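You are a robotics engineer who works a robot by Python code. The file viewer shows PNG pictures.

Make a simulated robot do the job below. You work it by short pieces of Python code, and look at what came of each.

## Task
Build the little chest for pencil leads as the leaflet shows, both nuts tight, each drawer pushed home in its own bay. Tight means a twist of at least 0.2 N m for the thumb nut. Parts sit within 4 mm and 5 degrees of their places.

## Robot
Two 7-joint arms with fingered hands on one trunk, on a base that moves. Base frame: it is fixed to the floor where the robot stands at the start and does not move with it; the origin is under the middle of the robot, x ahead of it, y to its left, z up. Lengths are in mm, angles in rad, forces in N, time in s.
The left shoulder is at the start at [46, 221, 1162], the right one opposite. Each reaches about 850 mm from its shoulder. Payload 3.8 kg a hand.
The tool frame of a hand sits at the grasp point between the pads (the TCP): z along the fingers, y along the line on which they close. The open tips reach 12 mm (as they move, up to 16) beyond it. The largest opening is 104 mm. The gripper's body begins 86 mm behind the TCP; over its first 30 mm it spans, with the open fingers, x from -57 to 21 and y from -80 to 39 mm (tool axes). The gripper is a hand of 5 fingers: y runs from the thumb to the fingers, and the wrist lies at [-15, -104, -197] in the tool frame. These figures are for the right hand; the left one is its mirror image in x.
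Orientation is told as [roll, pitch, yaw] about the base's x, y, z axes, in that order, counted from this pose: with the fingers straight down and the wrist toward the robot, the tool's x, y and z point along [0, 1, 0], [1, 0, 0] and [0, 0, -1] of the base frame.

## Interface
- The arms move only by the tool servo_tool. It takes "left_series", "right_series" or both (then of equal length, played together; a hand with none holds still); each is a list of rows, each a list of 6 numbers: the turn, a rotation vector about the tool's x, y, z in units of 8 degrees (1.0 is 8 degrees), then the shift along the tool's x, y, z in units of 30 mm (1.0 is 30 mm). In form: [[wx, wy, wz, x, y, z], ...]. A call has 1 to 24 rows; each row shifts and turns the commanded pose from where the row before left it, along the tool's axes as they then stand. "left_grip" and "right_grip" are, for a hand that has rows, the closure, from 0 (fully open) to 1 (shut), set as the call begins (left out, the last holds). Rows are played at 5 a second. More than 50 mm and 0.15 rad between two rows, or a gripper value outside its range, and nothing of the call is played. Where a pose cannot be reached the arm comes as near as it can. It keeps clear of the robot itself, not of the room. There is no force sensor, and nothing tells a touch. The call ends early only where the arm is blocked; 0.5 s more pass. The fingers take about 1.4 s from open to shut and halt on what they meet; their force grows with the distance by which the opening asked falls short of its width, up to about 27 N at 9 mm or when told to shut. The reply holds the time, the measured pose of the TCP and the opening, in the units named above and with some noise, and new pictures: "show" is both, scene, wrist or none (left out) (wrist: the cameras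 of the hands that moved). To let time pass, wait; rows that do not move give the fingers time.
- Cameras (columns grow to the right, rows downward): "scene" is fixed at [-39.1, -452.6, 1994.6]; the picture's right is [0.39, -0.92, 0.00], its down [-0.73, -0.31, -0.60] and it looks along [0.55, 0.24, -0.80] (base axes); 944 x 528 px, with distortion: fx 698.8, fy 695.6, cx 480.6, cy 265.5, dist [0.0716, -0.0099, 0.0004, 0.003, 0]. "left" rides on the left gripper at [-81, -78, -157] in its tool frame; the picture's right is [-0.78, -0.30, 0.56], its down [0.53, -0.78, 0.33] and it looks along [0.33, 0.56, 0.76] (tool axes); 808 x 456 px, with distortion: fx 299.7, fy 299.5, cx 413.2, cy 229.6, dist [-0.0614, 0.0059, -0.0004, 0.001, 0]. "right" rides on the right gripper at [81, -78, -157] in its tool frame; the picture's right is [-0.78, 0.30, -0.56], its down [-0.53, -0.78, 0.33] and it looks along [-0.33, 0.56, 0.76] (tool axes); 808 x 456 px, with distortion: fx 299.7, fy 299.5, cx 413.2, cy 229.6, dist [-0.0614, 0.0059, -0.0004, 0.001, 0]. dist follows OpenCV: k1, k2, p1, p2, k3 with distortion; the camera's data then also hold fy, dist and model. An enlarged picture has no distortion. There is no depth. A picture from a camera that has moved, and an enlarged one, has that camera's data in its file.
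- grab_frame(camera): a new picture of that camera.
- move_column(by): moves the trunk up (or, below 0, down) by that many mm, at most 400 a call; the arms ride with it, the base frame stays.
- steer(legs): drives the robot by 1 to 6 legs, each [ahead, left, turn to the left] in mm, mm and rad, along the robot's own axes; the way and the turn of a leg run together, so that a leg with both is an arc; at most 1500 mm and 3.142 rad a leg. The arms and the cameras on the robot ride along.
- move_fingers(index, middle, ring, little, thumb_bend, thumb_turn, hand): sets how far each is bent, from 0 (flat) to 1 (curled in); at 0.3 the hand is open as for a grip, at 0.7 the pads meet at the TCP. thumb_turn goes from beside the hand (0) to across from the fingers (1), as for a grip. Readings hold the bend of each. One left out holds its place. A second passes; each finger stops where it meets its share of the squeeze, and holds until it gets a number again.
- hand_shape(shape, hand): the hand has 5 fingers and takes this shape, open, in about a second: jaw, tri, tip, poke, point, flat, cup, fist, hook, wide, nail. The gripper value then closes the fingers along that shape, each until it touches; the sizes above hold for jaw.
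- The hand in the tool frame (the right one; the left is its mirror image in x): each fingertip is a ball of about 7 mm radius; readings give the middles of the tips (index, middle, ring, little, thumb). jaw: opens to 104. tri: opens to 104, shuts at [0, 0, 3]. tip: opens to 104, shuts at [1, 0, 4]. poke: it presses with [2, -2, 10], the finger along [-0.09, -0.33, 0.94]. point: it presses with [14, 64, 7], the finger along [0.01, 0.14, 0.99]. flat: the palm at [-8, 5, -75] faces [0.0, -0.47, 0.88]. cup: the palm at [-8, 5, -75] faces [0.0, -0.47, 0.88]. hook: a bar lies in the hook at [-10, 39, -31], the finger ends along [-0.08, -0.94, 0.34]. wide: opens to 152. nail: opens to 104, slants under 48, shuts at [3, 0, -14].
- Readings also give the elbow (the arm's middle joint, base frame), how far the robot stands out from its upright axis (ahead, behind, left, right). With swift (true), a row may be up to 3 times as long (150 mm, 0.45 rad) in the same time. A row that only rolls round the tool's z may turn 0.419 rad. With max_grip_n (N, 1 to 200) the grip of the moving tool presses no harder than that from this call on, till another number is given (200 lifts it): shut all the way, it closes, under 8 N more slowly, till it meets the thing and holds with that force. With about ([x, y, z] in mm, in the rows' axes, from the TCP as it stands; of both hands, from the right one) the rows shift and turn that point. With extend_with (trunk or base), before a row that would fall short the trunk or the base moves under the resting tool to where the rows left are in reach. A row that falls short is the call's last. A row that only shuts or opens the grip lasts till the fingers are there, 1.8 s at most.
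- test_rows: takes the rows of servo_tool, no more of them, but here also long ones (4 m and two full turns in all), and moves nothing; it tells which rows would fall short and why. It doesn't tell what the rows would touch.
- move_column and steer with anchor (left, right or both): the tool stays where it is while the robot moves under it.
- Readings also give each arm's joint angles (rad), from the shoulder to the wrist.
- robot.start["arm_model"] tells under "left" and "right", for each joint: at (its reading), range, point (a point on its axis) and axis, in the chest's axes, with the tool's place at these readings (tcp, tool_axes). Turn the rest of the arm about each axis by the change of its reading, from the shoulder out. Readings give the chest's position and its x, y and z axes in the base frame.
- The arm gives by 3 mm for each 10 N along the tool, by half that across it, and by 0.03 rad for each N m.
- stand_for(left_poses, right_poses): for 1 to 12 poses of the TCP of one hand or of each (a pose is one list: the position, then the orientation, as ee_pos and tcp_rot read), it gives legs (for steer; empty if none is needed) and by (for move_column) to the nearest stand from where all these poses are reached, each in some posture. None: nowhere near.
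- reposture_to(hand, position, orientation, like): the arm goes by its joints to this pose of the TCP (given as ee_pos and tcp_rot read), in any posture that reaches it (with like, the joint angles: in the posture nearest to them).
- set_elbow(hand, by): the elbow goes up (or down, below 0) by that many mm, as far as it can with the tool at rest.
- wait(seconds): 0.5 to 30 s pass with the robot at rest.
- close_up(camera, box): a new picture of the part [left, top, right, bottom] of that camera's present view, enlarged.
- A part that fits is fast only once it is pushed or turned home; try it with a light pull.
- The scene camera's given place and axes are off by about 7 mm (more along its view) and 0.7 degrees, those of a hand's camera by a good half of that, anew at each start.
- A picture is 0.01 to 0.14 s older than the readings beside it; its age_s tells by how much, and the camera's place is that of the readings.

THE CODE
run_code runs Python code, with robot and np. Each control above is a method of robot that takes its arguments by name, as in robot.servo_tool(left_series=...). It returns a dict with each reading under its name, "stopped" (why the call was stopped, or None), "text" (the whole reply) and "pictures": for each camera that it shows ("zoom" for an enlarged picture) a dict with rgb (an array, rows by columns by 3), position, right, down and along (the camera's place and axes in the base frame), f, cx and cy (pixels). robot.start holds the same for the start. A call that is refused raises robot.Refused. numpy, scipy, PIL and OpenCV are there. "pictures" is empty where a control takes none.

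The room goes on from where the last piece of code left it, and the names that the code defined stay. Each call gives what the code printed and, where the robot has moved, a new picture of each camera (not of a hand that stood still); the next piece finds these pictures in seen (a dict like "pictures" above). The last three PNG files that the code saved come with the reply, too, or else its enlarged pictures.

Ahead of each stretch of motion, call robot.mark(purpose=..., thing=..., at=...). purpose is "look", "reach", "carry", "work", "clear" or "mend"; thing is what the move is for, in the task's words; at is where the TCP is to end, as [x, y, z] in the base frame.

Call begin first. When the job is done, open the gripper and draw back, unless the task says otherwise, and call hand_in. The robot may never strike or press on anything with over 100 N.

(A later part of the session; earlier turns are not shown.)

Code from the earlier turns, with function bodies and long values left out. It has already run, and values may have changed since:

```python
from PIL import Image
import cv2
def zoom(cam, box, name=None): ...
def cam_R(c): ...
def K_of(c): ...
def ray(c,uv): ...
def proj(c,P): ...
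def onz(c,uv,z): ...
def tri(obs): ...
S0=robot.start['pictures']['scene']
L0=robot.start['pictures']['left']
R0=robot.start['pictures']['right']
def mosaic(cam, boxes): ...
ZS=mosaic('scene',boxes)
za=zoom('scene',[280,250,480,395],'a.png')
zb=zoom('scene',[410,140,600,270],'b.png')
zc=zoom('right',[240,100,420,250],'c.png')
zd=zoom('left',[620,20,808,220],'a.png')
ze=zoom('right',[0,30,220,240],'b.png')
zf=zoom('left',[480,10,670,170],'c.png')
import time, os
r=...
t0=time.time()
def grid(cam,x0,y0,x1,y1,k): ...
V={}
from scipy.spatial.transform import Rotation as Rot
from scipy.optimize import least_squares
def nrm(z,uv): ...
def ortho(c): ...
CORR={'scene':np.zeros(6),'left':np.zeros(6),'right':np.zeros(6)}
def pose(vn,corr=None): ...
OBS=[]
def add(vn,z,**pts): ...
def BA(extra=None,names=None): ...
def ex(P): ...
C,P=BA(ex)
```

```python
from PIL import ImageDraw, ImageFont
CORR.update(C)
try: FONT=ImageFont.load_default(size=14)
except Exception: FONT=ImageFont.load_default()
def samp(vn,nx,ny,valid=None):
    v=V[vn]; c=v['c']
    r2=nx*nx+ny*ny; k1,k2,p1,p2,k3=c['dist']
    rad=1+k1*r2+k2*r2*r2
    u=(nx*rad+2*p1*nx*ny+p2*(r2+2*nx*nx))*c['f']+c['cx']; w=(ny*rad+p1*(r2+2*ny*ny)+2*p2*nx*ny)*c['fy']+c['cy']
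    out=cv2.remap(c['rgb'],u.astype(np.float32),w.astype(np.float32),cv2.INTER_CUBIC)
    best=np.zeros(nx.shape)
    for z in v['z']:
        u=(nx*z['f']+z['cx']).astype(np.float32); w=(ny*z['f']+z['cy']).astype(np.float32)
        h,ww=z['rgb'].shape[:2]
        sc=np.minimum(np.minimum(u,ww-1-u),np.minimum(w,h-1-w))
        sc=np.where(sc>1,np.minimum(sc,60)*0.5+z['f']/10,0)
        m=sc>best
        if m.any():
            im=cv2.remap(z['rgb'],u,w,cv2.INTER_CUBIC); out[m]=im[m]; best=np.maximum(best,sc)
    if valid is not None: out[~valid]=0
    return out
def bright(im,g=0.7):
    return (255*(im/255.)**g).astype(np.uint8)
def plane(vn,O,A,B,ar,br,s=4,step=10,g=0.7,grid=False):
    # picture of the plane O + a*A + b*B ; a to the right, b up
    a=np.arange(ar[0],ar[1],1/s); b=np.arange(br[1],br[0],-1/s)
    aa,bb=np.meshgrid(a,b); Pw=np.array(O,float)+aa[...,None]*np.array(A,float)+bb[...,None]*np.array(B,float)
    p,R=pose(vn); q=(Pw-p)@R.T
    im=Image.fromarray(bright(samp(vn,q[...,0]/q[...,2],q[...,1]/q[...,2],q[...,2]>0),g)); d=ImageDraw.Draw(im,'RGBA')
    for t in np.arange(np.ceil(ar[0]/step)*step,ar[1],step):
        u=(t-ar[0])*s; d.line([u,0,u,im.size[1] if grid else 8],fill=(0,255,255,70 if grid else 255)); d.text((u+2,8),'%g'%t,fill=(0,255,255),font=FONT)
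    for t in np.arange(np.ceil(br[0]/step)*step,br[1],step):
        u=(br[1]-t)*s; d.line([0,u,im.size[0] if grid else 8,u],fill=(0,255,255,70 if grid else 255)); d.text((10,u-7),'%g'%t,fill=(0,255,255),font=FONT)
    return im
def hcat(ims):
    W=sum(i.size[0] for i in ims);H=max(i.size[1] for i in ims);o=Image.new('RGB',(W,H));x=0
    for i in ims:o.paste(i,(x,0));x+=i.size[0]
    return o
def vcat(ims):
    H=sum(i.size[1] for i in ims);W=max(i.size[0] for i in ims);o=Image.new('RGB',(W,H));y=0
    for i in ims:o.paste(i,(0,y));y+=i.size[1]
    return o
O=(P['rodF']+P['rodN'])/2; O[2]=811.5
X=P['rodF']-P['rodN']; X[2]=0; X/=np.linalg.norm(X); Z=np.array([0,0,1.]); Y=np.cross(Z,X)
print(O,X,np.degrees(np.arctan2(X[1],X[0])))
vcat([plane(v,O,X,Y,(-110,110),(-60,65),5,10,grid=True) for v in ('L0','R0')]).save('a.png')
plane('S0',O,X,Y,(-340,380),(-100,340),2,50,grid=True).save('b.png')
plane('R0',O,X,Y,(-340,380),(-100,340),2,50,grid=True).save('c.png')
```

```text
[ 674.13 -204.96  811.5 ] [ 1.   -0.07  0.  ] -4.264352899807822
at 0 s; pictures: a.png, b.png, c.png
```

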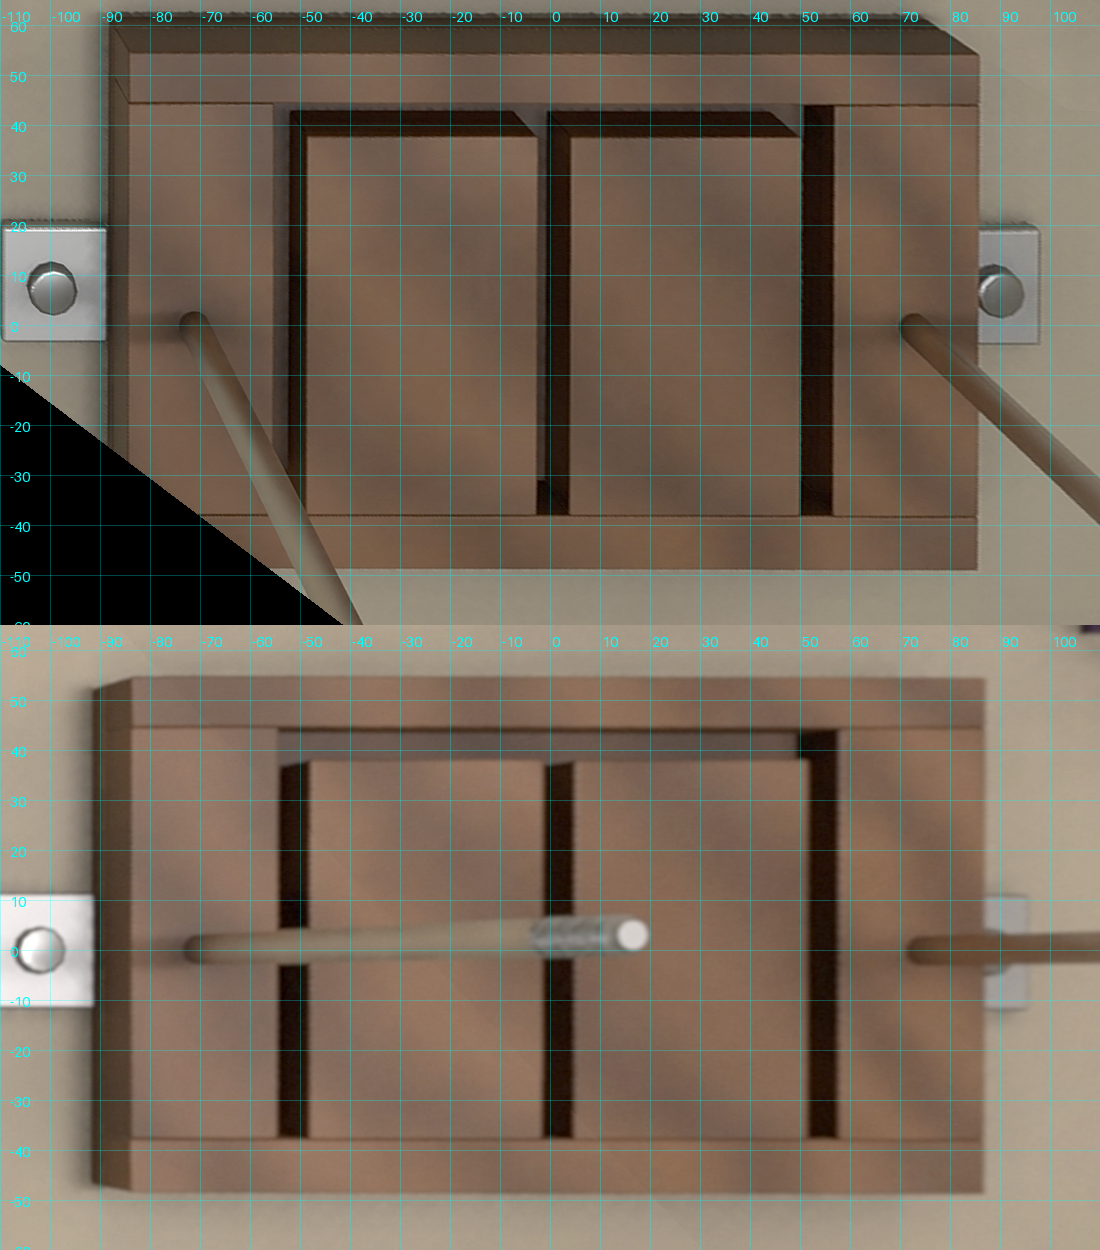

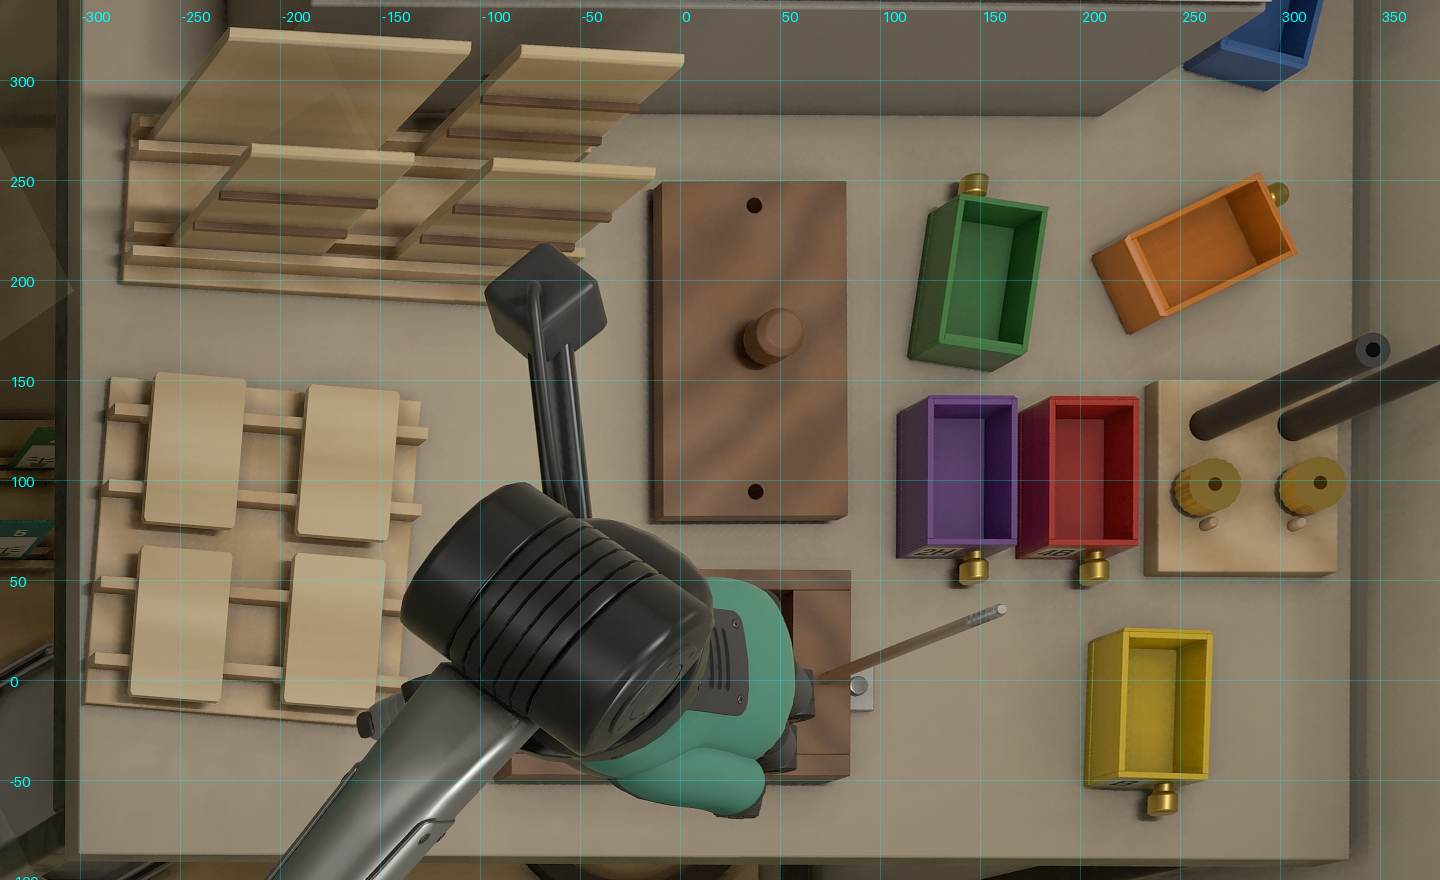

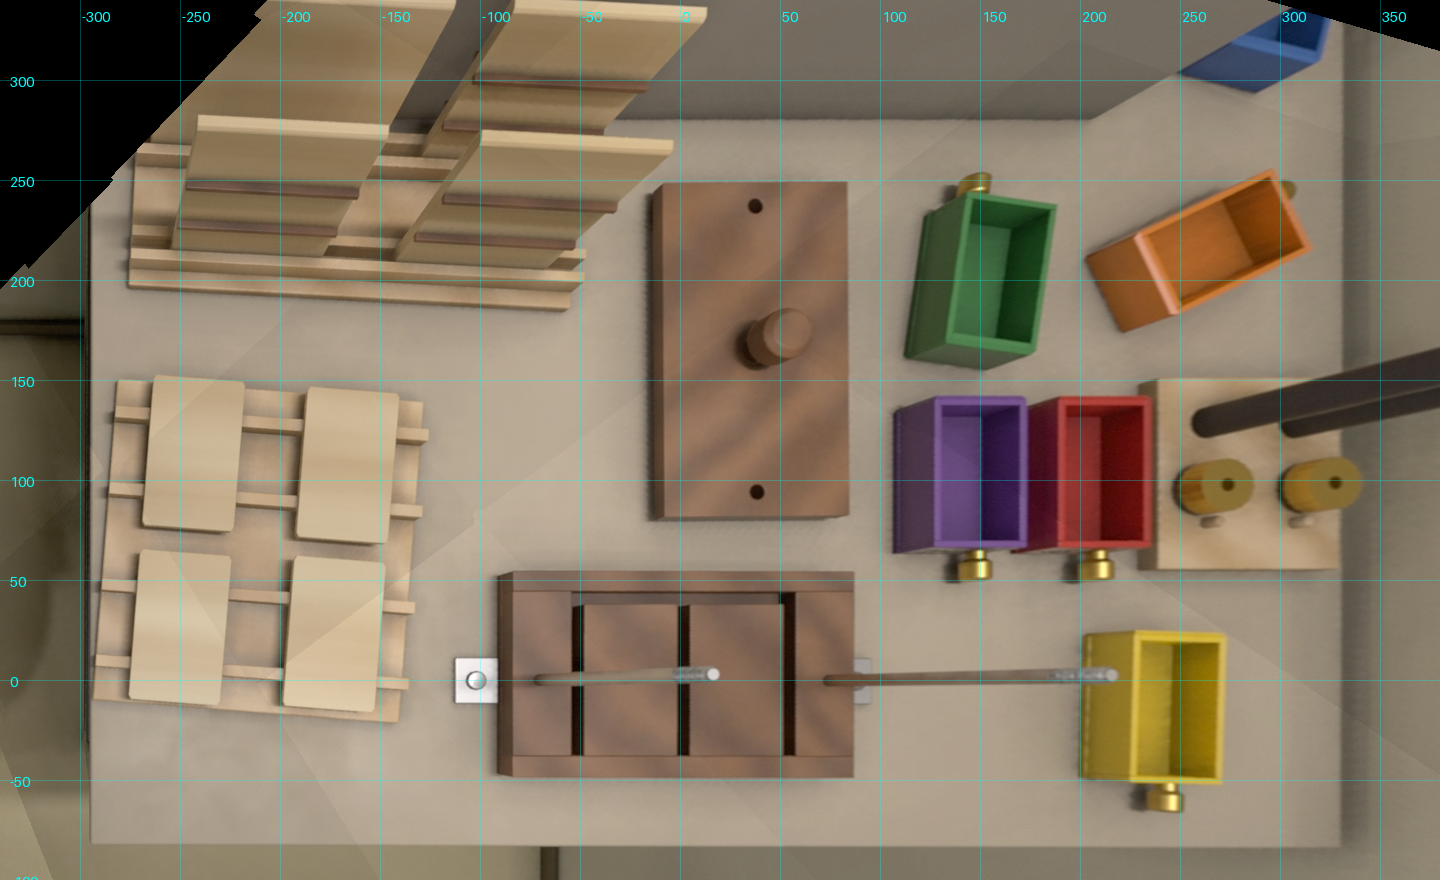

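```python
RC=np.array([X,Y,Z])
def W(p): return O+np.array(p,float)@RC
def Cc(p): return (np.array(p,float)-O)@RC.T
def planeC(vn,z,xr,yr,s=4,step=10,**k): return plane(vn,W([0,0,z]),RC[0],RC[1],xr,yr,s,step,**k)
vcat([planeC(v,95,(-290,-30),(185,310),4,10,grid=True) for v in ('L0','R0','S0')]).save('a.png')
z=zoom('left',[500,200,808,456],'b.png'); zg=z
z=zoom('scene',[285,250,405,330],'c.png'); zh=z
```

```text
at 0 s; pictures: a.png, b.png, c.png
```

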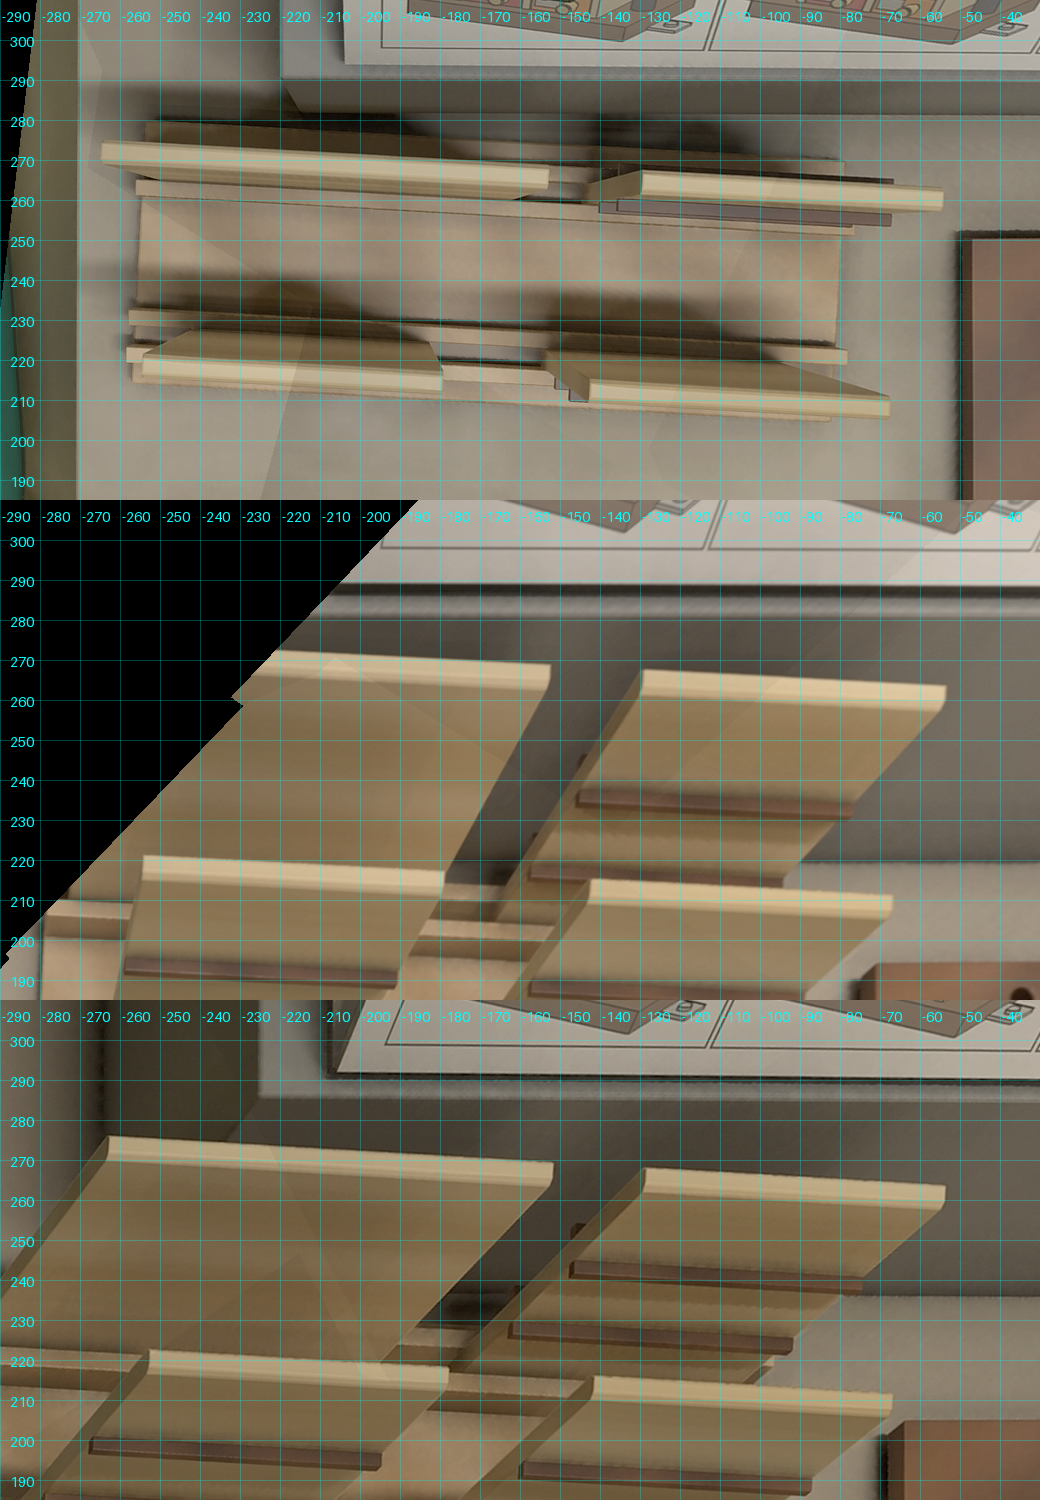

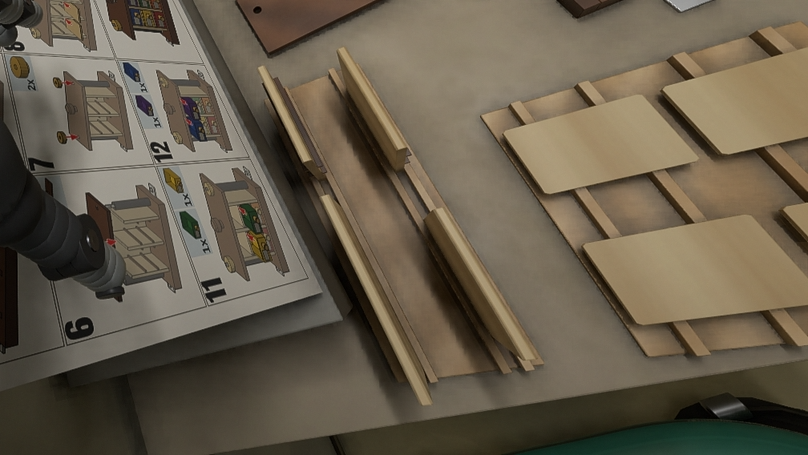

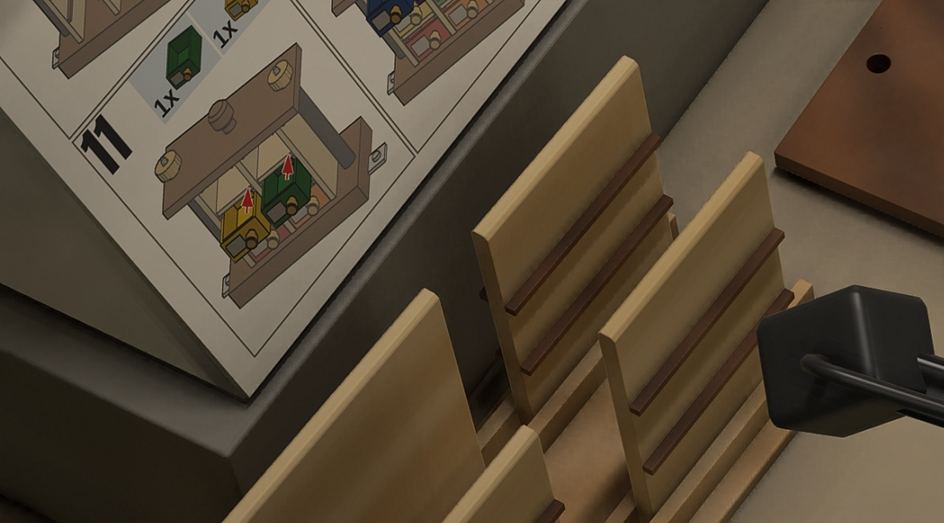

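```python
hcat([plane(v,[0,0,300],[1,0,0],[0,1,0],(-100,600),(-500,400),0.8,100,grid=True) for v in ('S0','R0','L0')]).save('a.png')
hcat([plane(v,W([0,0,0])*[1,1,0],RC[0],RC[1],(-500,500),(-1100,100),0.7,100,grid=True) for v in ('S0','R0')]).save('b.png')
vcat([planeC(v,-17,(200,400),(-110,420),2,20,grid=True).rotate(90,expand=True) for v in ('S0','R0','L0')]).save('c.png')
```

```text
at 0 s; pictures: a.png, b.png, c.png
```

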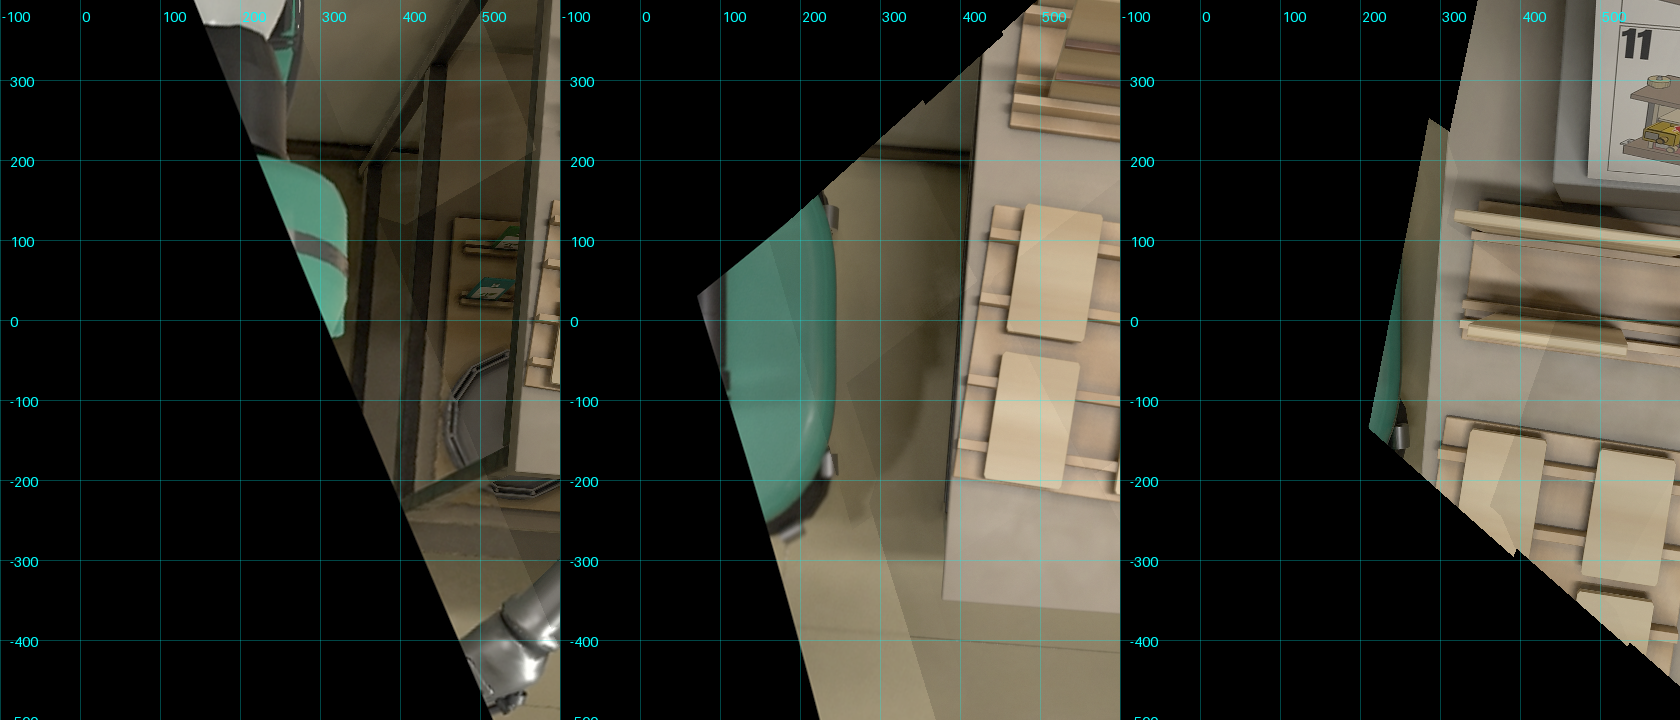

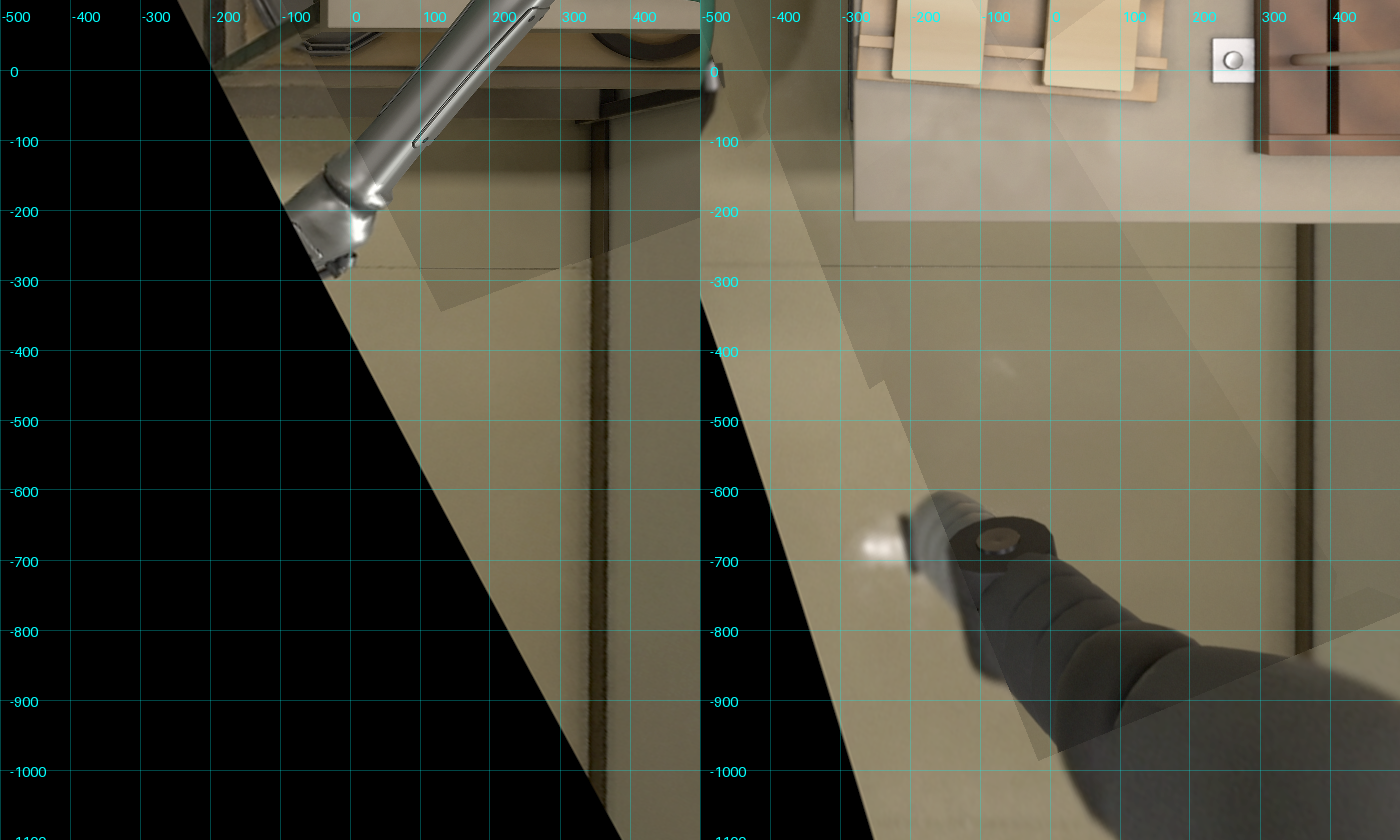

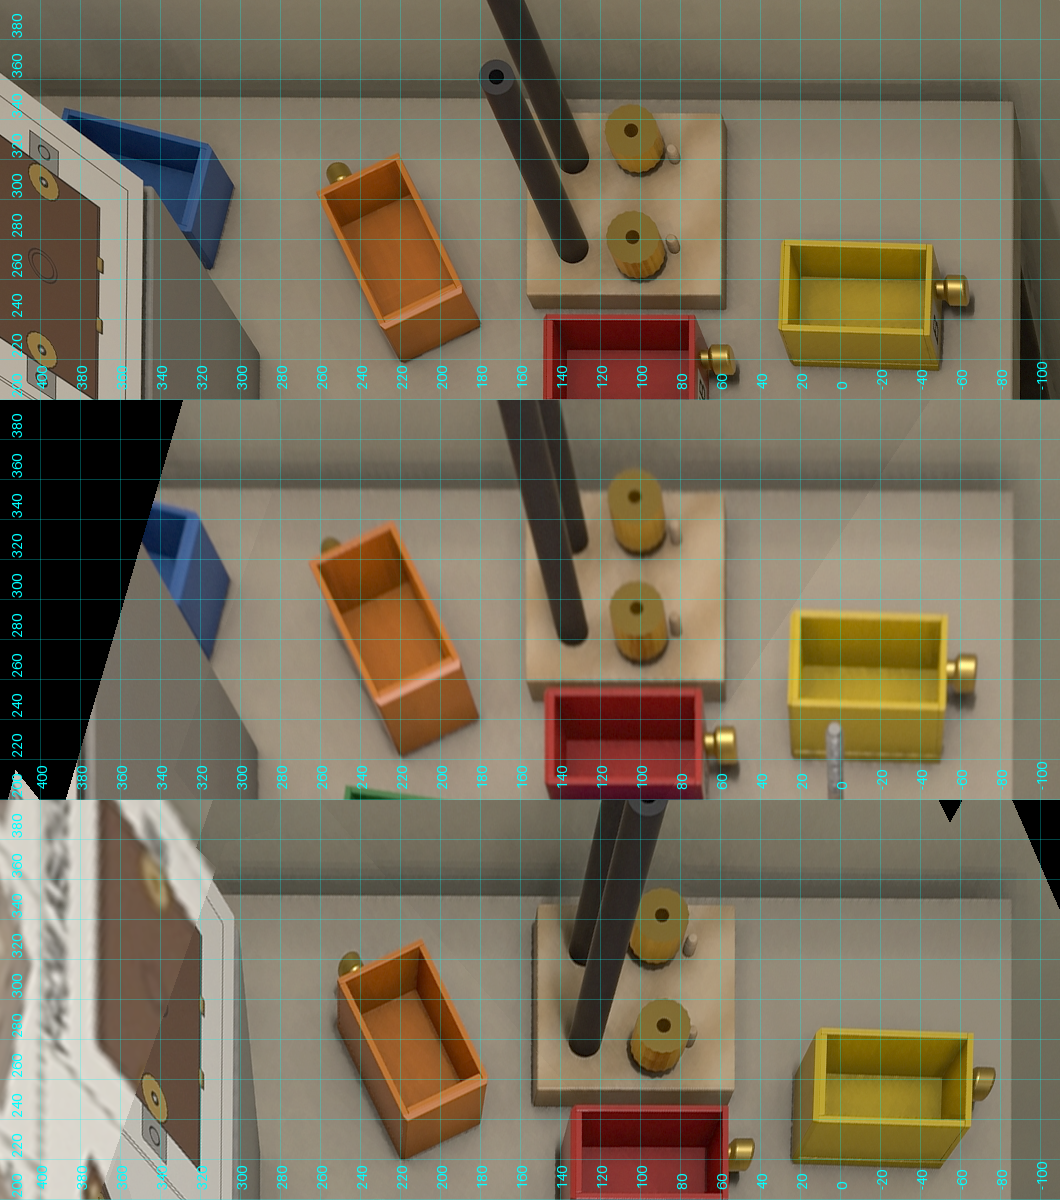

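```python
AM=robot.start['arm_model']
def rotm(a,t):
    a=np.asarray(a,float);a=a/np.linalg.norm(a);K=np.array([[0,-a[2],a[1]],[a[2],0,-a[0]],[-a[1],a[0],0]])
    return np.eye(3)+np.sin(t)*K+(1-np.cos(t))*K@K
ARM={h:dict(at=np.array(AM[h]['at']),rg=np.array(AM[h]['range']),pt=np.array(AM[h]['point']),ax=np.array(AM[h]['axis']),tcp=np.array(AM[h]['tcp']),T=Rot.from_matrix(np.array(AM[h]['tool_axes']).T).as_matrix()) for h in ('left','right')}
def fk(h,q):
    a=ARM[h];R=np.eye(3);t=np.zeros(3);pts=[];axs=[]
    for i in range(7):
        pts.append(R@a['pt'][i]+t);axs.append(R@a['ax'][i])
        Ri=rotm(a['ax'][i],q[i]-a['at'][i]);ti=a['pt'][i]-Ri@a['pt'][i]
        t=R@ti+t;R=R@Ri
    return R@a['tcp']+t,R@a['T'],np.array(pts),np.array(axs)
def dec3(w1,w2,w3,R):
    # all (t1,t2,t3) with rot(w1,t1)rot(w2,t2)rot(w3,t3)=R ; w2 perpendicular to w1,w3
    v=R@w3; s=[]
    A=w1@w3;B=w1@np.cross(w2,w3);c=w1@v
    r=np.hypot(A,B)
    if abs(c)>r: c=np.sign(c)*r
    for sg in (1,-1):
        t2=np.arctan2(B,A)+sg*np.arccos(c/r)
        u=rotm(w2,t2)@w3
        up=u-w1*(w1@u);vp=v-w1*(w1@v)
        t1=np.arctan2(w1@np.cross(up,vp),up@vp)
        M=(rotm(w1,t1)@rotm(w2,t2)).T@R
        t3=np.arctan2(w3@np.array([M[2,1]-M[1,2],M[0,2]-M[2,0],M[1,0]-M[0,1]])/2,(np.trace(M)-1)/2)
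        s.append((t1,t2,t3))
    return s
def wrapj(q,rg):
    mid=rg.mean(1); return (q-mid+np.pi)%(2*np.pi)-np.pi+mid
def ikall(h,p,R,sw=np.radians(np.arange(-40,181,10))):
    # p,R in the chest frame. swivel 0: elbow down, 90 deg: elbow outward
    a=ARM[h];ax=a['ax']/np.linalg.norm(a['ax'],axis=1,keepdims=True)
    S=a['pt'][1];E=a['pt'][3];Wr=a['pt'][5]
    Rt=R@a['T'].T; w=p+Rt@(Wr-a['tcp']); d=np.linalg.norm(w-S)
    u=Wr-E;v=S-E;k=ax[3]
    up=u-k*(k@u);vp=v-k*(k@v);dp2=d*d-(k@(u-v))**2
    c=(up@up+vp@vp-dp2)/(2*np.linalg.norm(up)*np.linalg.norm(vp))
    if abs(c)>1: return []
    t0=np.arctan2(k@np.cross(up,vp),up@vp); out=[]
    for sg in (1,-1):
        t4=t0+sg*np.arccos(c); q4=(a['at'][3]+t4+np.pi)%(2*np.pi)-np.pi
        if not(0.45<=q4<=a['rg'][3,1]): continue
        R4=rotm(k,t4); w0=E+R4@u-S
        n0=w0/np.linalg.norm(w0); e0=(E-S)-n0*(n0@(E-S)); e0/=np.linalg.norm(e0); F0=np.c_[n0,e0,np.cross(n0,e0)]
        n=(w-S)/d; dn=np.array([0,0,-1.])+n*n[2]; dn/=np.linalg.norm(dn); ou=np.cross(n,dn)*(1 if h=='left' else -1)
        for s in sw:
            e=np.cos(s)*dn+np.sin(s)*ou; R3=np.c_[n,e,np.cross(n,e)]@F0.T
            for t123 in dec3(ax[0],ax[1],ax[2],R3):
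                qq=wrapj(a['at'][:3]+t123,a['rg'][:3])
                if (qq<a['rg'][:3,0]).any() or (qq>a['rg'][:3,1]).any(): continue
                for t567 in dec3(ax[4],ax[5],ax[6],(R3@R4).T@Rt):
                    q=np.r_[qq,q4,wrapj(a['at'][4:]+t567,a['rg'][4:])]
                    m=np.minimum(q-a['rg'][:,0],a['rg'][:,1]-q).min()
                    out.append((m,np.degrees(s),q,S+R3@(E-S)))
    return out
q=np.array(robot.start['right_joint angles']);p,R,pts,axs=fk('right',q)
for o in ikall('right',p,R)[::6]: print(round(o[0],2),o[1],o[2],o[3],np.linalg.norm(fk('right',o[2])[0]-p).round(2))
# room corner
def vplane(vn,uv):
    c=V[vn]['c'];p,R=pose(vn);v=np.r_[nrm(c,uv),1]@R;return Cc(p),v@RC.T
hcat([plane(v,W([355,0,0]),-RC[1],RC[2],(-750,-400),(150,500),1.5,50,grid=True,g=0.5) for v in ('S0','L0')]).save('a.png')
print(Cc(pose('S0')[0]),Cc(pose('L0')[0]),Cc([0,0,0]))
```

```text
-0.3 -29.999999999999996 [ 1.04 -0.29  0.34  2.21  2.65  2.31  2.53] [ 296.94 -146.64 -119.95] 0.14
-0.36 0.0 [ 0.92  0.18  0.14  2.21 -2.91  2.37  3.14] [ 285.52 -278.33 -149.56] 0.08
-0.13 29.999999999999996 [ 0.9   0.67 -0.04  2.21 -2.31  2.14 -2.65] [ 237.51 -401.48 -119.95] 0.03
0.24 59.99999999999999 [ 1.06  1.15 -0.37  2.21 -1.93  1.76 -2.4 ] [ 165.78 -483.11  -39.08] 0.0
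0.3 90.0 [-0.42  1.78  0.96  2.21 -1.65  1.33 -2.31] [  89.56 -501.33   71.4 ] 0.08
0.3 110.0 [ 0.15  2.06  0.3   2.21 -1.46  1.04 -2.31] [  46.45 -475.07  146.98] 0.06
0.03 140.0 [ 0.26  2.54  0.02  2.21 -1.05  0.62 -2.5 ] [   6.2  -385.91  240.67] 0.08
[-691.99 -302.49 1182.32] [-195.24  249.79  458.9 ] [-687.5   154.27 -811.5 ]
at 0 s; pictures: a.png
```

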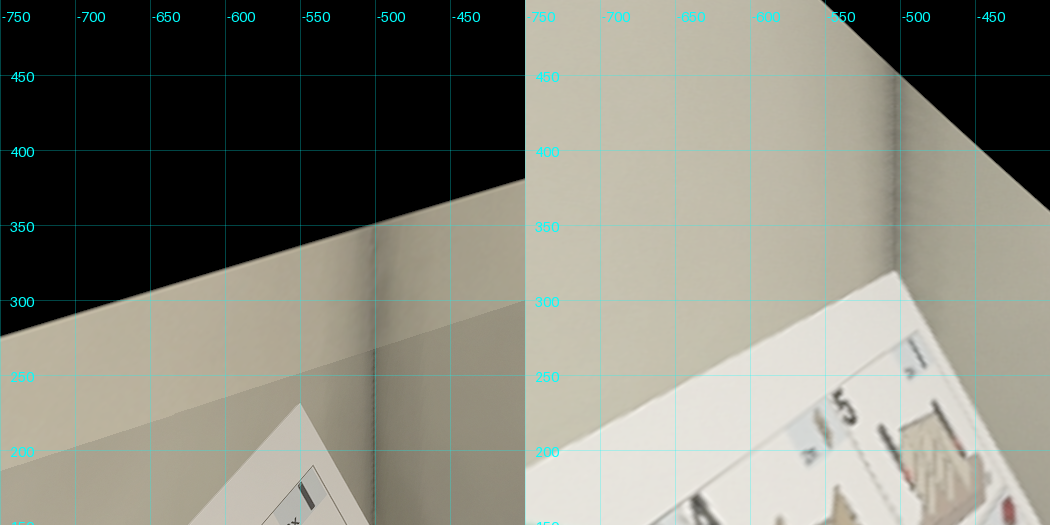

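```python
def Rt(psi,ty=0,tx=0):
    s=np.radians(psi);y=np.array([np.cos(s),np.sin(s),0]);z=np.array([0,0,-1.]);R=np.c_[np.cross(y,z),y,z]
    return R@rotm([0,1,0],np.radians(ty))@rotm([1,0,0],np.radians(tx))
def chest_at(st,pitch=0.1257):
    x,y,hd,zc=st; Rz=rotm([0,0,1],np.radians(hd)); return np.array([x,y,zc-811.5])+Rz@[7,0,0],Rz@rotm([0,1,0],pitch)
def best(h,st,p,R,branch=None,full=False):
    c,Rc=chest_at(st); o=ikall(h,Rc.T@(np.array(p,float)-c),Rc.T@R,np.radians(np.arange(-10,121,10)))
    o=[(m,s,q,c+Rc@e) for m,s,q,e in o if (c+Rc@e)[0]<285 and abs(e[1])>190 and (branch is None or np.sign(q[5])==branch)]
    if not o: return None
    return max(o,key=lambda t:t[0])
KP=[('L back pick','left',(-237,271,85),Rt(87)),('L back put','left',(-29,41,90),Rt(90)),('L div pick','left',(-92,262,85),Rt(87)),('L div put','left',(0,0,90),Rt(0)),('R div put','right',(0,0,90),Rt(180)),
('L sideR put','left',(53,-20,90),Rt(0)),('L sideL put','left',(-53,-20,90),Rt(180)),('R side pick','right',(-107,212,85),Rt(87)),('R sideL put','right',(-53,-20,90),Rt(180)),
('R sleeve','right',(310,128,70),Rt(90,-20)),('L sleeve','left',(310,128,70),Rt(65,12)),('R slv put','right',(72,0,200),Rt(90,-20)),('R nut','right',(315,95,0),Rt(90,-20)),('L nut','left',(315,95,0),Rt(65,12)),
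('L lid','left',(37,166,15),Rt(20)),('R lid','right',(37,166,15),Rt(130)),
('R shelf pick','right',(-250,-5,0),Rt(0,25)),('R shelf pick2','right',(-243,80,0),Rt(0,25)),('R ins lo','right',(26,-50,15),Rt(0,25)),('R ins hi','right',(-26,-50,80),Rt(0,25)),
('L shelf pick','left',(-250,-5,0),Rt(180,-25)),('L ins lo','left',(26,-50,15),Rt(180,-25)),('L ins hi','left',(-26,-50,80),Rt(180,-25)),
('R yellow','right',(240,-40,0),Rt(0,25)),('L yellow','left',(240,-40,0),Rt(180,-25)),('R green','right',(145,225,0),Rt(172,25)),('L green','left',(145,225,0),Rt(-8,-25)),('R orange','right',(275,225,0),Rt(115,25)),('R blue','right',(285,315,5),Rt(78,0,15)),('L blue','left',(285,315,5),Rt(60,0,15))]
sts=[(-60,-370,90,1300),(-60,-370,90,1380),(-100,-380,70,1300),(-150,-400,55,1300),(-20,-400,55,1300),(-200,-400,30,1300)]
for n,h,p,R in KP:
    s='%-14s'%n
    for st in sts:
        b=best(h,st,p,R); s+=' | '+('   ---      ' if b is None else '%5.2f %3d %+d'%(b[0],b[1],np.sign(b[2][5])))
    print(s)
```

```text
L back pick    |  1.03  80 -1 |  0.92  90 -1 |  0.91  59 -1 |  0.80  40 -1 |  0.83  29 -1 |  0.60  20 -1
L back put     |  0.58  90 -1 |  0.67  80 -1 |  0.46  90 -1 |  0.44 100 -1 |  0.15   0 -1 |  0.27   0 +1
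L div pick     |  0.71  90 -1 |  0.59  80 -1 |  0.97  90 -1 |  0.93  90 -1 |  0.78  40 -1 |  0.70  59 -1
L div put      |  0.70  40 -1 |  0.88  80 -1 |  0.52  20 -1 |  0.47  10 -1 |  0.28   0 +1 |  0.28   0 -1
R div put      |  0.51  29 -1 |  0.68  29 -1 |  0.67  50 -1 |  0.57  80 +1 |    ---       |    ---      
L sideR put    |  0.74  59 -1 |  0.74  70 -1 |  0.58  20 -1 |  0.55  20 -1 |  0.28   0 +1 |  0.35   0 -1
L sideL put    |  0.15 100 +1 |  0.08  80 +1 |  0.37 119 +1 |  0.34 119 +1 |  0.34 110 +1 |  0.40 110 +1
R side pick    |  0.56  80 -1 |  0.45  80 -1 |    ---       |    ---       |    ---       |    ---      
R sideL put    |  0.53  29 +1 |  0.73  29 -1 |  0.79  59 -1 |  0.55  80 +1 |    ---       |    ---      
R sleeve       |  0.67  20 -1 |  0.83  29 -1 |  0.83  40 -1 |  0.61  90 -1 |    ---       |    ---      
L sleeve       |    ---       |    ---       |    ---       |    ---       |  0.51  80 -1 |    ---      
R slv put      |  0.10   0 -1 |  0.23   0 -1 |  0.27  10 -1 |  0.56  90 -1 |    ---       |    ---      
R nut          |  0.75  29 -1 |  0.78  29 -1 |  0.84  40 -1 |  0.62  90 -1 |  0.40  29 -1 |    ---      
L nut          |    ---       |    ---       |    ---       |    ---       |    ---       |    ---      
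L lid          |  0.51  80 -1 |    ---       |  0.93  90 -1 |  1.14  80 -1 |  0.93  40 -1 |  0.90  40 -1
R lid          |  0.82  40 -1 |  0.91  70 -1 |  0.60  80 -1 |    ---       |    ---       |    ---      
R shelf pick   |    ---       |    ---       |    ---       |    ---       |    ---       |    ---      
R shelf pick2  |    ---       |    ---       |    ---       |    ---       |    ---       |    ---      
R ins lo       |  0.27 -10 -1 |  0.37 -10 +1 |  0.35   0 -1 |  0.39  10 +1 |    ---       |    ---      
R ins hi       |  0.08 100 -1 |  0.20 100 -1 | -0.04  20 -1 |  0.10  29 -1 |    ---       |    ---      
L shelf pick   |  0.45   0 +1 |  0.54  10 -1 |  0.37 -10 +1 |  0.33 -10 +1 |  0.33  10 +1 |  0.31 100 +1
L ins lo       |    ---       |    ---       |    ---       |  0.19 100 +1 |  0.31 110 +1 |  0.34 110 +1
L ins hi       | -0.30  50 +1 |    ---       |  0.08 100 +1 |  0.33 119 +1 |  0.27 110 +1 |  0.30 110 +1
R yellow       |  0.42   0 +1 |  0.65  20 -1 |  0.64  20 -1 |  0.70  40 -1 |  0.53  20 -1 |  0.45  70 -1
L yellow       |    ---       |    ---       |    ---       |    ---       |    ---       |    ---      
R green        |    ---       |    ---       |    ---       |    ---       |    ---       |    ---      
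L green        |    ---       |    ---       |    ---       |    ---       |    ---       |    ---      
R orange       |    ---       |    ---       |    ---       |    ---       |    ---       |    ---      
R blue         |    ---       |    ---       |    ---       |    ---       |    ---       |    ---      
L blue         |    ---       |    ---       |    ---       |    ---       |    ---       |    ---
at 0 s; pictures: none, as the robot has not moved
```

```python
R00=np.array([[0,1,0],[1,0,0],[0,0,-1.]]).T
def rpy2R(r): return Rot.from_euler('xyz',r).as_matrix()@R00
def R2rpy(R): return Rot.from_matrix(R@R00.T).as_euler('xyz')
def pose6(p,R): return [float(v) for v in np.r_[W(p),R2rpy(RC.T@R)]]
print(robot.test_rows(right_series=[[0,0,-5,0,0,0],[0,0,-5,0,0,0],[0,0,-5,0,0,0]]))
print(robot.test_rows(right_series=[[0,0,5,0,0,0],[0,0,5,0,0,0],[0,0,5,0,0,0]]))
print(robot.stand_for(left_poses=[pose6((-237,271,85),Rt(87)),pose6((-29,41,90),Rt(90)),pose6((0,0,90),Rt(0))],right_poses=[pose6((315,95,0),Rt(90,-20)),pose6((-53,-20,90),Rt(180))]))
print([m for m in dir(robot) if not m.startswith('_')])
```

```text
{'stopped': None, 'text': 'right hand would fall short: row 1, 2, 3 (row 1: joint 7 at its end (1 is at the shoulder); short by 0.0 mm and 0.14 rad; another posture of the arm reaches the last pose; with extend_with the robot looks for a place from which the rows are in reach)\nright fingertips at the last pose, as now bent (base frame): [[411.0, -223.0, 1103.0], [425.0, -214.0, 1102.0], [440.0, -205.0, 1106.0], [454.0, -199.0, 1125.0], [474.0, -321.0, 1105.0]]', 'right hand would fall short': 'row 1, 2, 3 (row 1: joint 7 at its end (1 is at the shoulder); short by 0.0 mm and 0.14 rad; another posture of the arm reaches the last pose; with extend_with the robot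 looks for a place from which the rows are in reach)', 'right fingertips at the last pose, as now bent (base frame)': [[411.0, -223.0, 1103.0], [425.0, -214.0, 1102.0], [440.0, -205.0, 1106.0], [454.0, -199.0, 1125.0], [474.0, -321.0, 1105.0]], 'pictures': {}}
{'stopped': None, 'text': 'every row is in reach\nright fingertips at the last pose, as now bent (base frame): [[421.0, -323.0, 1104.0], [406.0, -316.0, 1103.0], [391.0, -307.0, 1107.0], [379.0, -298.0, 1126.0], [474.0, -219.0, 1105.0]]', 'every row is in reach': '', 'right fingertips at the last pose, as now bent (base frame)': [[421.0, -323.0, 1104.0], [406.0, -316.0, 1103.0], [391.0, -307.0, 1107.0], [379.0, -298.0, 1126.0], [474.0, -219.0, 1105.0]], 'pictures': {}}
{'stopped': None, 'text': 'legs: [[450.0, -600.0, 0.0], [0.0, 0.0, 1.047]]\nby: -100.0', 'legs': [[450.0, -600.0, 0.0], [0.0, 0.0, 1.047]], 'by': -100.0, 'pictures': {}}
['Refused', 'start']
at 0 s; pictures: scene
```

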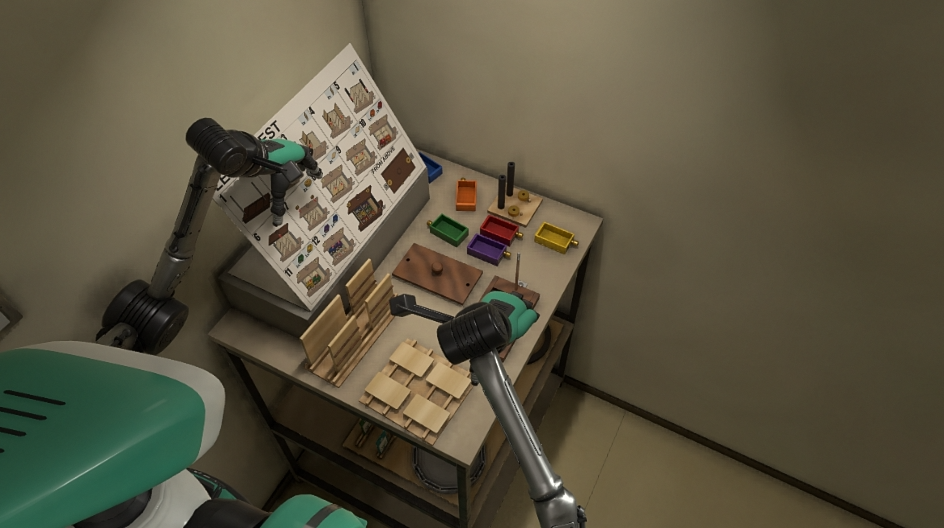

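```python
KP=[('L back pick','left',(-237,271,85),Rt(87)),('L back put','left',(-29,41,90),Rt(90)),('L div pick','left',(-92,262,85),Rt(87)),('L div up','left',(-92,262,230),Rt(87)),('L div put','left',(0,0,90),Rt(0)),('L div over','left',(0,0,230),Rt(0)),
('L sideR put','left',(53,-20,90),Rt(0)),('L sideL put','left',(-53,-20,90),Rt(180)),('R side pick','right',(-107,212,85),Rt(87)),('R sideL put','right',(-53,-20,90),Rt(180)),('R sideL over','right',(-53,-20,230),Rt(180)),
('R sleeve','right',(310,128,70),Rt(90,-20)),('R slv put','right',(72,0,200),Rt(90,-20)),('R nut','right',(315,95,0),Rt(90,-20)),
('L lid','left',(37,166,15),Rt(0)),('L lid put','left',(0,0,150),Rt(90)),
('L shelf pick','left',(-250,-5,0),Rt(0,50)),('L shelf pick2','left',(-166,80,0),Rt(0,50)),('L ins lo','left',(26,-50,15),Rt(0,50)),('L ins hi','left',(-26,-50,80),Rt(0,50)),('L yellow','left',(238,-42,0),Rt(0,50)),
('R ins lo','right',(26,-50,15),Rt(180,-50)),('R ins hi','right',(-26,-50,80),Rt(180,-50)),('R purple','right',(143,75,0),Rt(180,-50))]
sts=[(-230,-420,70,1300),(-230,-400,80,1300),(-200,-380,85,1300),(-170,-420,70,1300),(-150,-400,75,1300),(-130,-390,80,1280)]
for n,h,p,R in KP:
    s='%-14s'%n
    for st in sts:
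        b=best(h,st,p,R,-1); s+=' | '+('   ---      ' if b is None else '%5.2f %3d %4d'%(b[0],b[1],b[3][0]))
    print(s)
for st in [sts[0],sts[4],(-150,-400,75,1380)]:
  for h,x in (('left',-72),('left',72),('right',-72),('right',72)):
    print(st,h,x,[ (lambda b: '--' if b is None else '%.1f'%b[0])(best(h,st,(x,0,115),Rt(ps),-1)) for ps in range(-90,271,30)])
```

```text
L back pick    |  1.02  80 -496 |  0.83  90 -487 |  0.82  90 -485 |  1.06  80 -480 |  1.06  80 -478 |  1.04  80 -474
L back put     |  0.58 100 -346 |  0.41  70 -370 |  0.42  70 -371 |  0.59 100 -343 |  0.58 100 -342 |  0.57 100 -348
L div pick     |  0.62  90 -361 |    ---       |    ---       |  0.84  90 -365 |  0.80  90 -367 |  0.76  90 -367
L div up       |  0.75  90 -394 |  0.48  90 -381 |  0.48  90 -385 |  0.80 100 -390 |  0.80 100 -391 |  0.82 100 -387
L div put      |  0.82  80 -422 |  0.59  80 -419 |  0.59  80 -420 |  0.80  50 -408 |  0.77  50 -407 |  0.73  40 -385
L div over     |  0.80  70 -426 |  0.65  90 -430 |  0.64  90 -431 |  0.62  50 -397 |  0.58  50 -395 |  0.57  50 -387
L sideR put    |  0.64  80 -371 |  0.41  80 -368 |  0.42  70 -371 |  0.85  80 -372 |  0.81  80 -373 |  0.78  80 -374
L sideL put    |    ---       |    ---       |    ---       | -0.05 110 -243 | -0.04 100 -254 | -0.06  90 -267
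R side pick    |    ---       |  0.70  80   97 |  0.81  80  135 |    ---       |    ---       |  0.48  80  135
R sideL put    |  0.92  80  203 |  0.74  70  220 |  0.57  50  211 |  0.89  80  240 |  0.81  70  263 |  0.65  50  252
R sideL over   |  0.81  90  229 |  0.55  70  240 |  0.38  50  227 |  0.79  80  261 |  0.62  70  280 |  0.50  59  284
R sleeve       |  0.83  50  174 |  1.20  59  217 |  1.02  40  207 |  1.01  90  270 |  1.10  59  281 |  0.92  40  266
R slv put      |  0.41  50  188 |  0.19   0   -5 |  0.05   0   20 |  0.41  70  272 |  0.28  10   97 |  0.17  10  115
R nut          |  0.76  40  153 |  1.13  59  205 |  1.10  50  217 |  0.99  80  257 |  1.08  59  272 |  1.00  50  281
L lid          |    ---       |    ---       |    ---       |    ---       |    ---       |    ---      
L lid put      |  0.46 100 -321 |    ---       |    ---       |  0.54 110 -301 |  0.53 110 -300 |  0.52 110 -306
L shelf pick   |  0.51  10 -515 |  0.55  10 -521 |  0.53  10 -489 |  0.48  20 -469 |  0.48  20 -448 |  0.42  10 -384
L shelf pick2  |  0.78  29 -519 |  0.85  40 -536 |  0.80  40 -525 |  0.70  29 -481 |  0.69  20 -442 |  0.63  20 -429
L ins lo       |  0.59  59 -387 |  0.45  50 -397 |  0.49  40 -402 |  0.79  59 -387 |  0.75  40 -402 |  0.66  20 -395
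L ins hi       |  0.61  20 -452 |  0.66  50 -457 |  0.61  20 -448 |  0.44   0 -414 |  0.41 -10 -386 |  0.34 -10 -373
L yellow       |    ---       |    ---       |    ---       |    ---       |    ---       |    ---      
R ins lo       |  0.69  50  157 |  0.61  50  150 |  0.50  29   94 |  0.69  20  112 |  0.58  20  132 |  0.43  10  115
R ins hi       |  0.49  10   16 |  0.34  10    5 |  0.24   0  -14 |  0.46  10   80 |  0.35   0   63 |  0.22 -10   49
R purple       |  0.34  29  130 |  0.40  29  130 |  0.46  40  173 |  0.48  40  196 |  0.56  40  218 |  0.69  50  270
(-230, -420, 70, 1300) left -72 ['0.5', '0.8', '1.0', '0.7', '0.6', '0.6', '0.5', '0.4', '0.1', '--', '--', '--', '0.5']
(-230, -420, 70, 1300) left 72 ['--', '--', '0.4', '0.6', '0.6', '0.5', '--', '--', '--', '--', '--', '--', '--']
(-230, -420, 70, 1300) right -72 ['--', '--', '0.0', '0.3', '0.4', '0.6', '0.5', '0.6', '0.8', '0.9', '0.7', '0.5', '--']
(-230, -420, 70, 1300) right 72 ['0.2', '-0.1', '0.2', '0.4', '0.5', '0.6', '0.6', '0.7', '0.9', '0.8', '0.5', '0.4', '0.2']
(-150, -400, 75, 1300) left -72 ['0.6', '0.8', '0.8', '0.6', '0.4', '0.4', '0.4', '0.4', '0.1', '-0.1', '0.3', '0.4', '0.6']
(-150, -400, 75, 1300) left 72 ['--', '0.4', '0.6', '0.8', '0.7', '0.6', '0.4', '--', '--', '--', '--', '--', '--']
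(-150, -400, 75, 1300) right -72 ['0.3', '--', '--', '0.0', '0.3', '0.5', '0.5', '0.5', '0.6', '0.9', '0.8', '0.6', '0.3']
(-150, -400, 75, 1300) right 72 ['0.4', '0.1', '-0.0', '0.2', '0.5', '0.4', '0.4', '0.5', '0.7', '0.6', '0.7', '0.5', '0.4']
(-150, -400, 75, 1380) left -72 ['0.6', '0.8', '1.0', '0.7', '0.6', '0.5', '0.5', '0.4', '0.2', '-0.0', '0.2', '0.5', '0.6']
(-150, -400, 75, 1380) left 72 ['--', '--', '0.6', '0.7', '0.7', '0.6', '0.4', '--', '--', '--', '--', '--', '--']
(-150, -400, 75, 1380) right -72 ['--', '--', '--', '--', '0.4', '0.5', '0.7', '0.7', '0.8', '0.9', '0.7', '0.5', '--']
(-150, -400, 75, 1380) right 72 ['0.3', '0.0', '0.1', '0.3', '0.5', '0.6', '0.6', '0.7', '0.8', '0.8', '0.7', '0.6', '0.3']
at 0 s; pictures: none, as the robot has not moved
```

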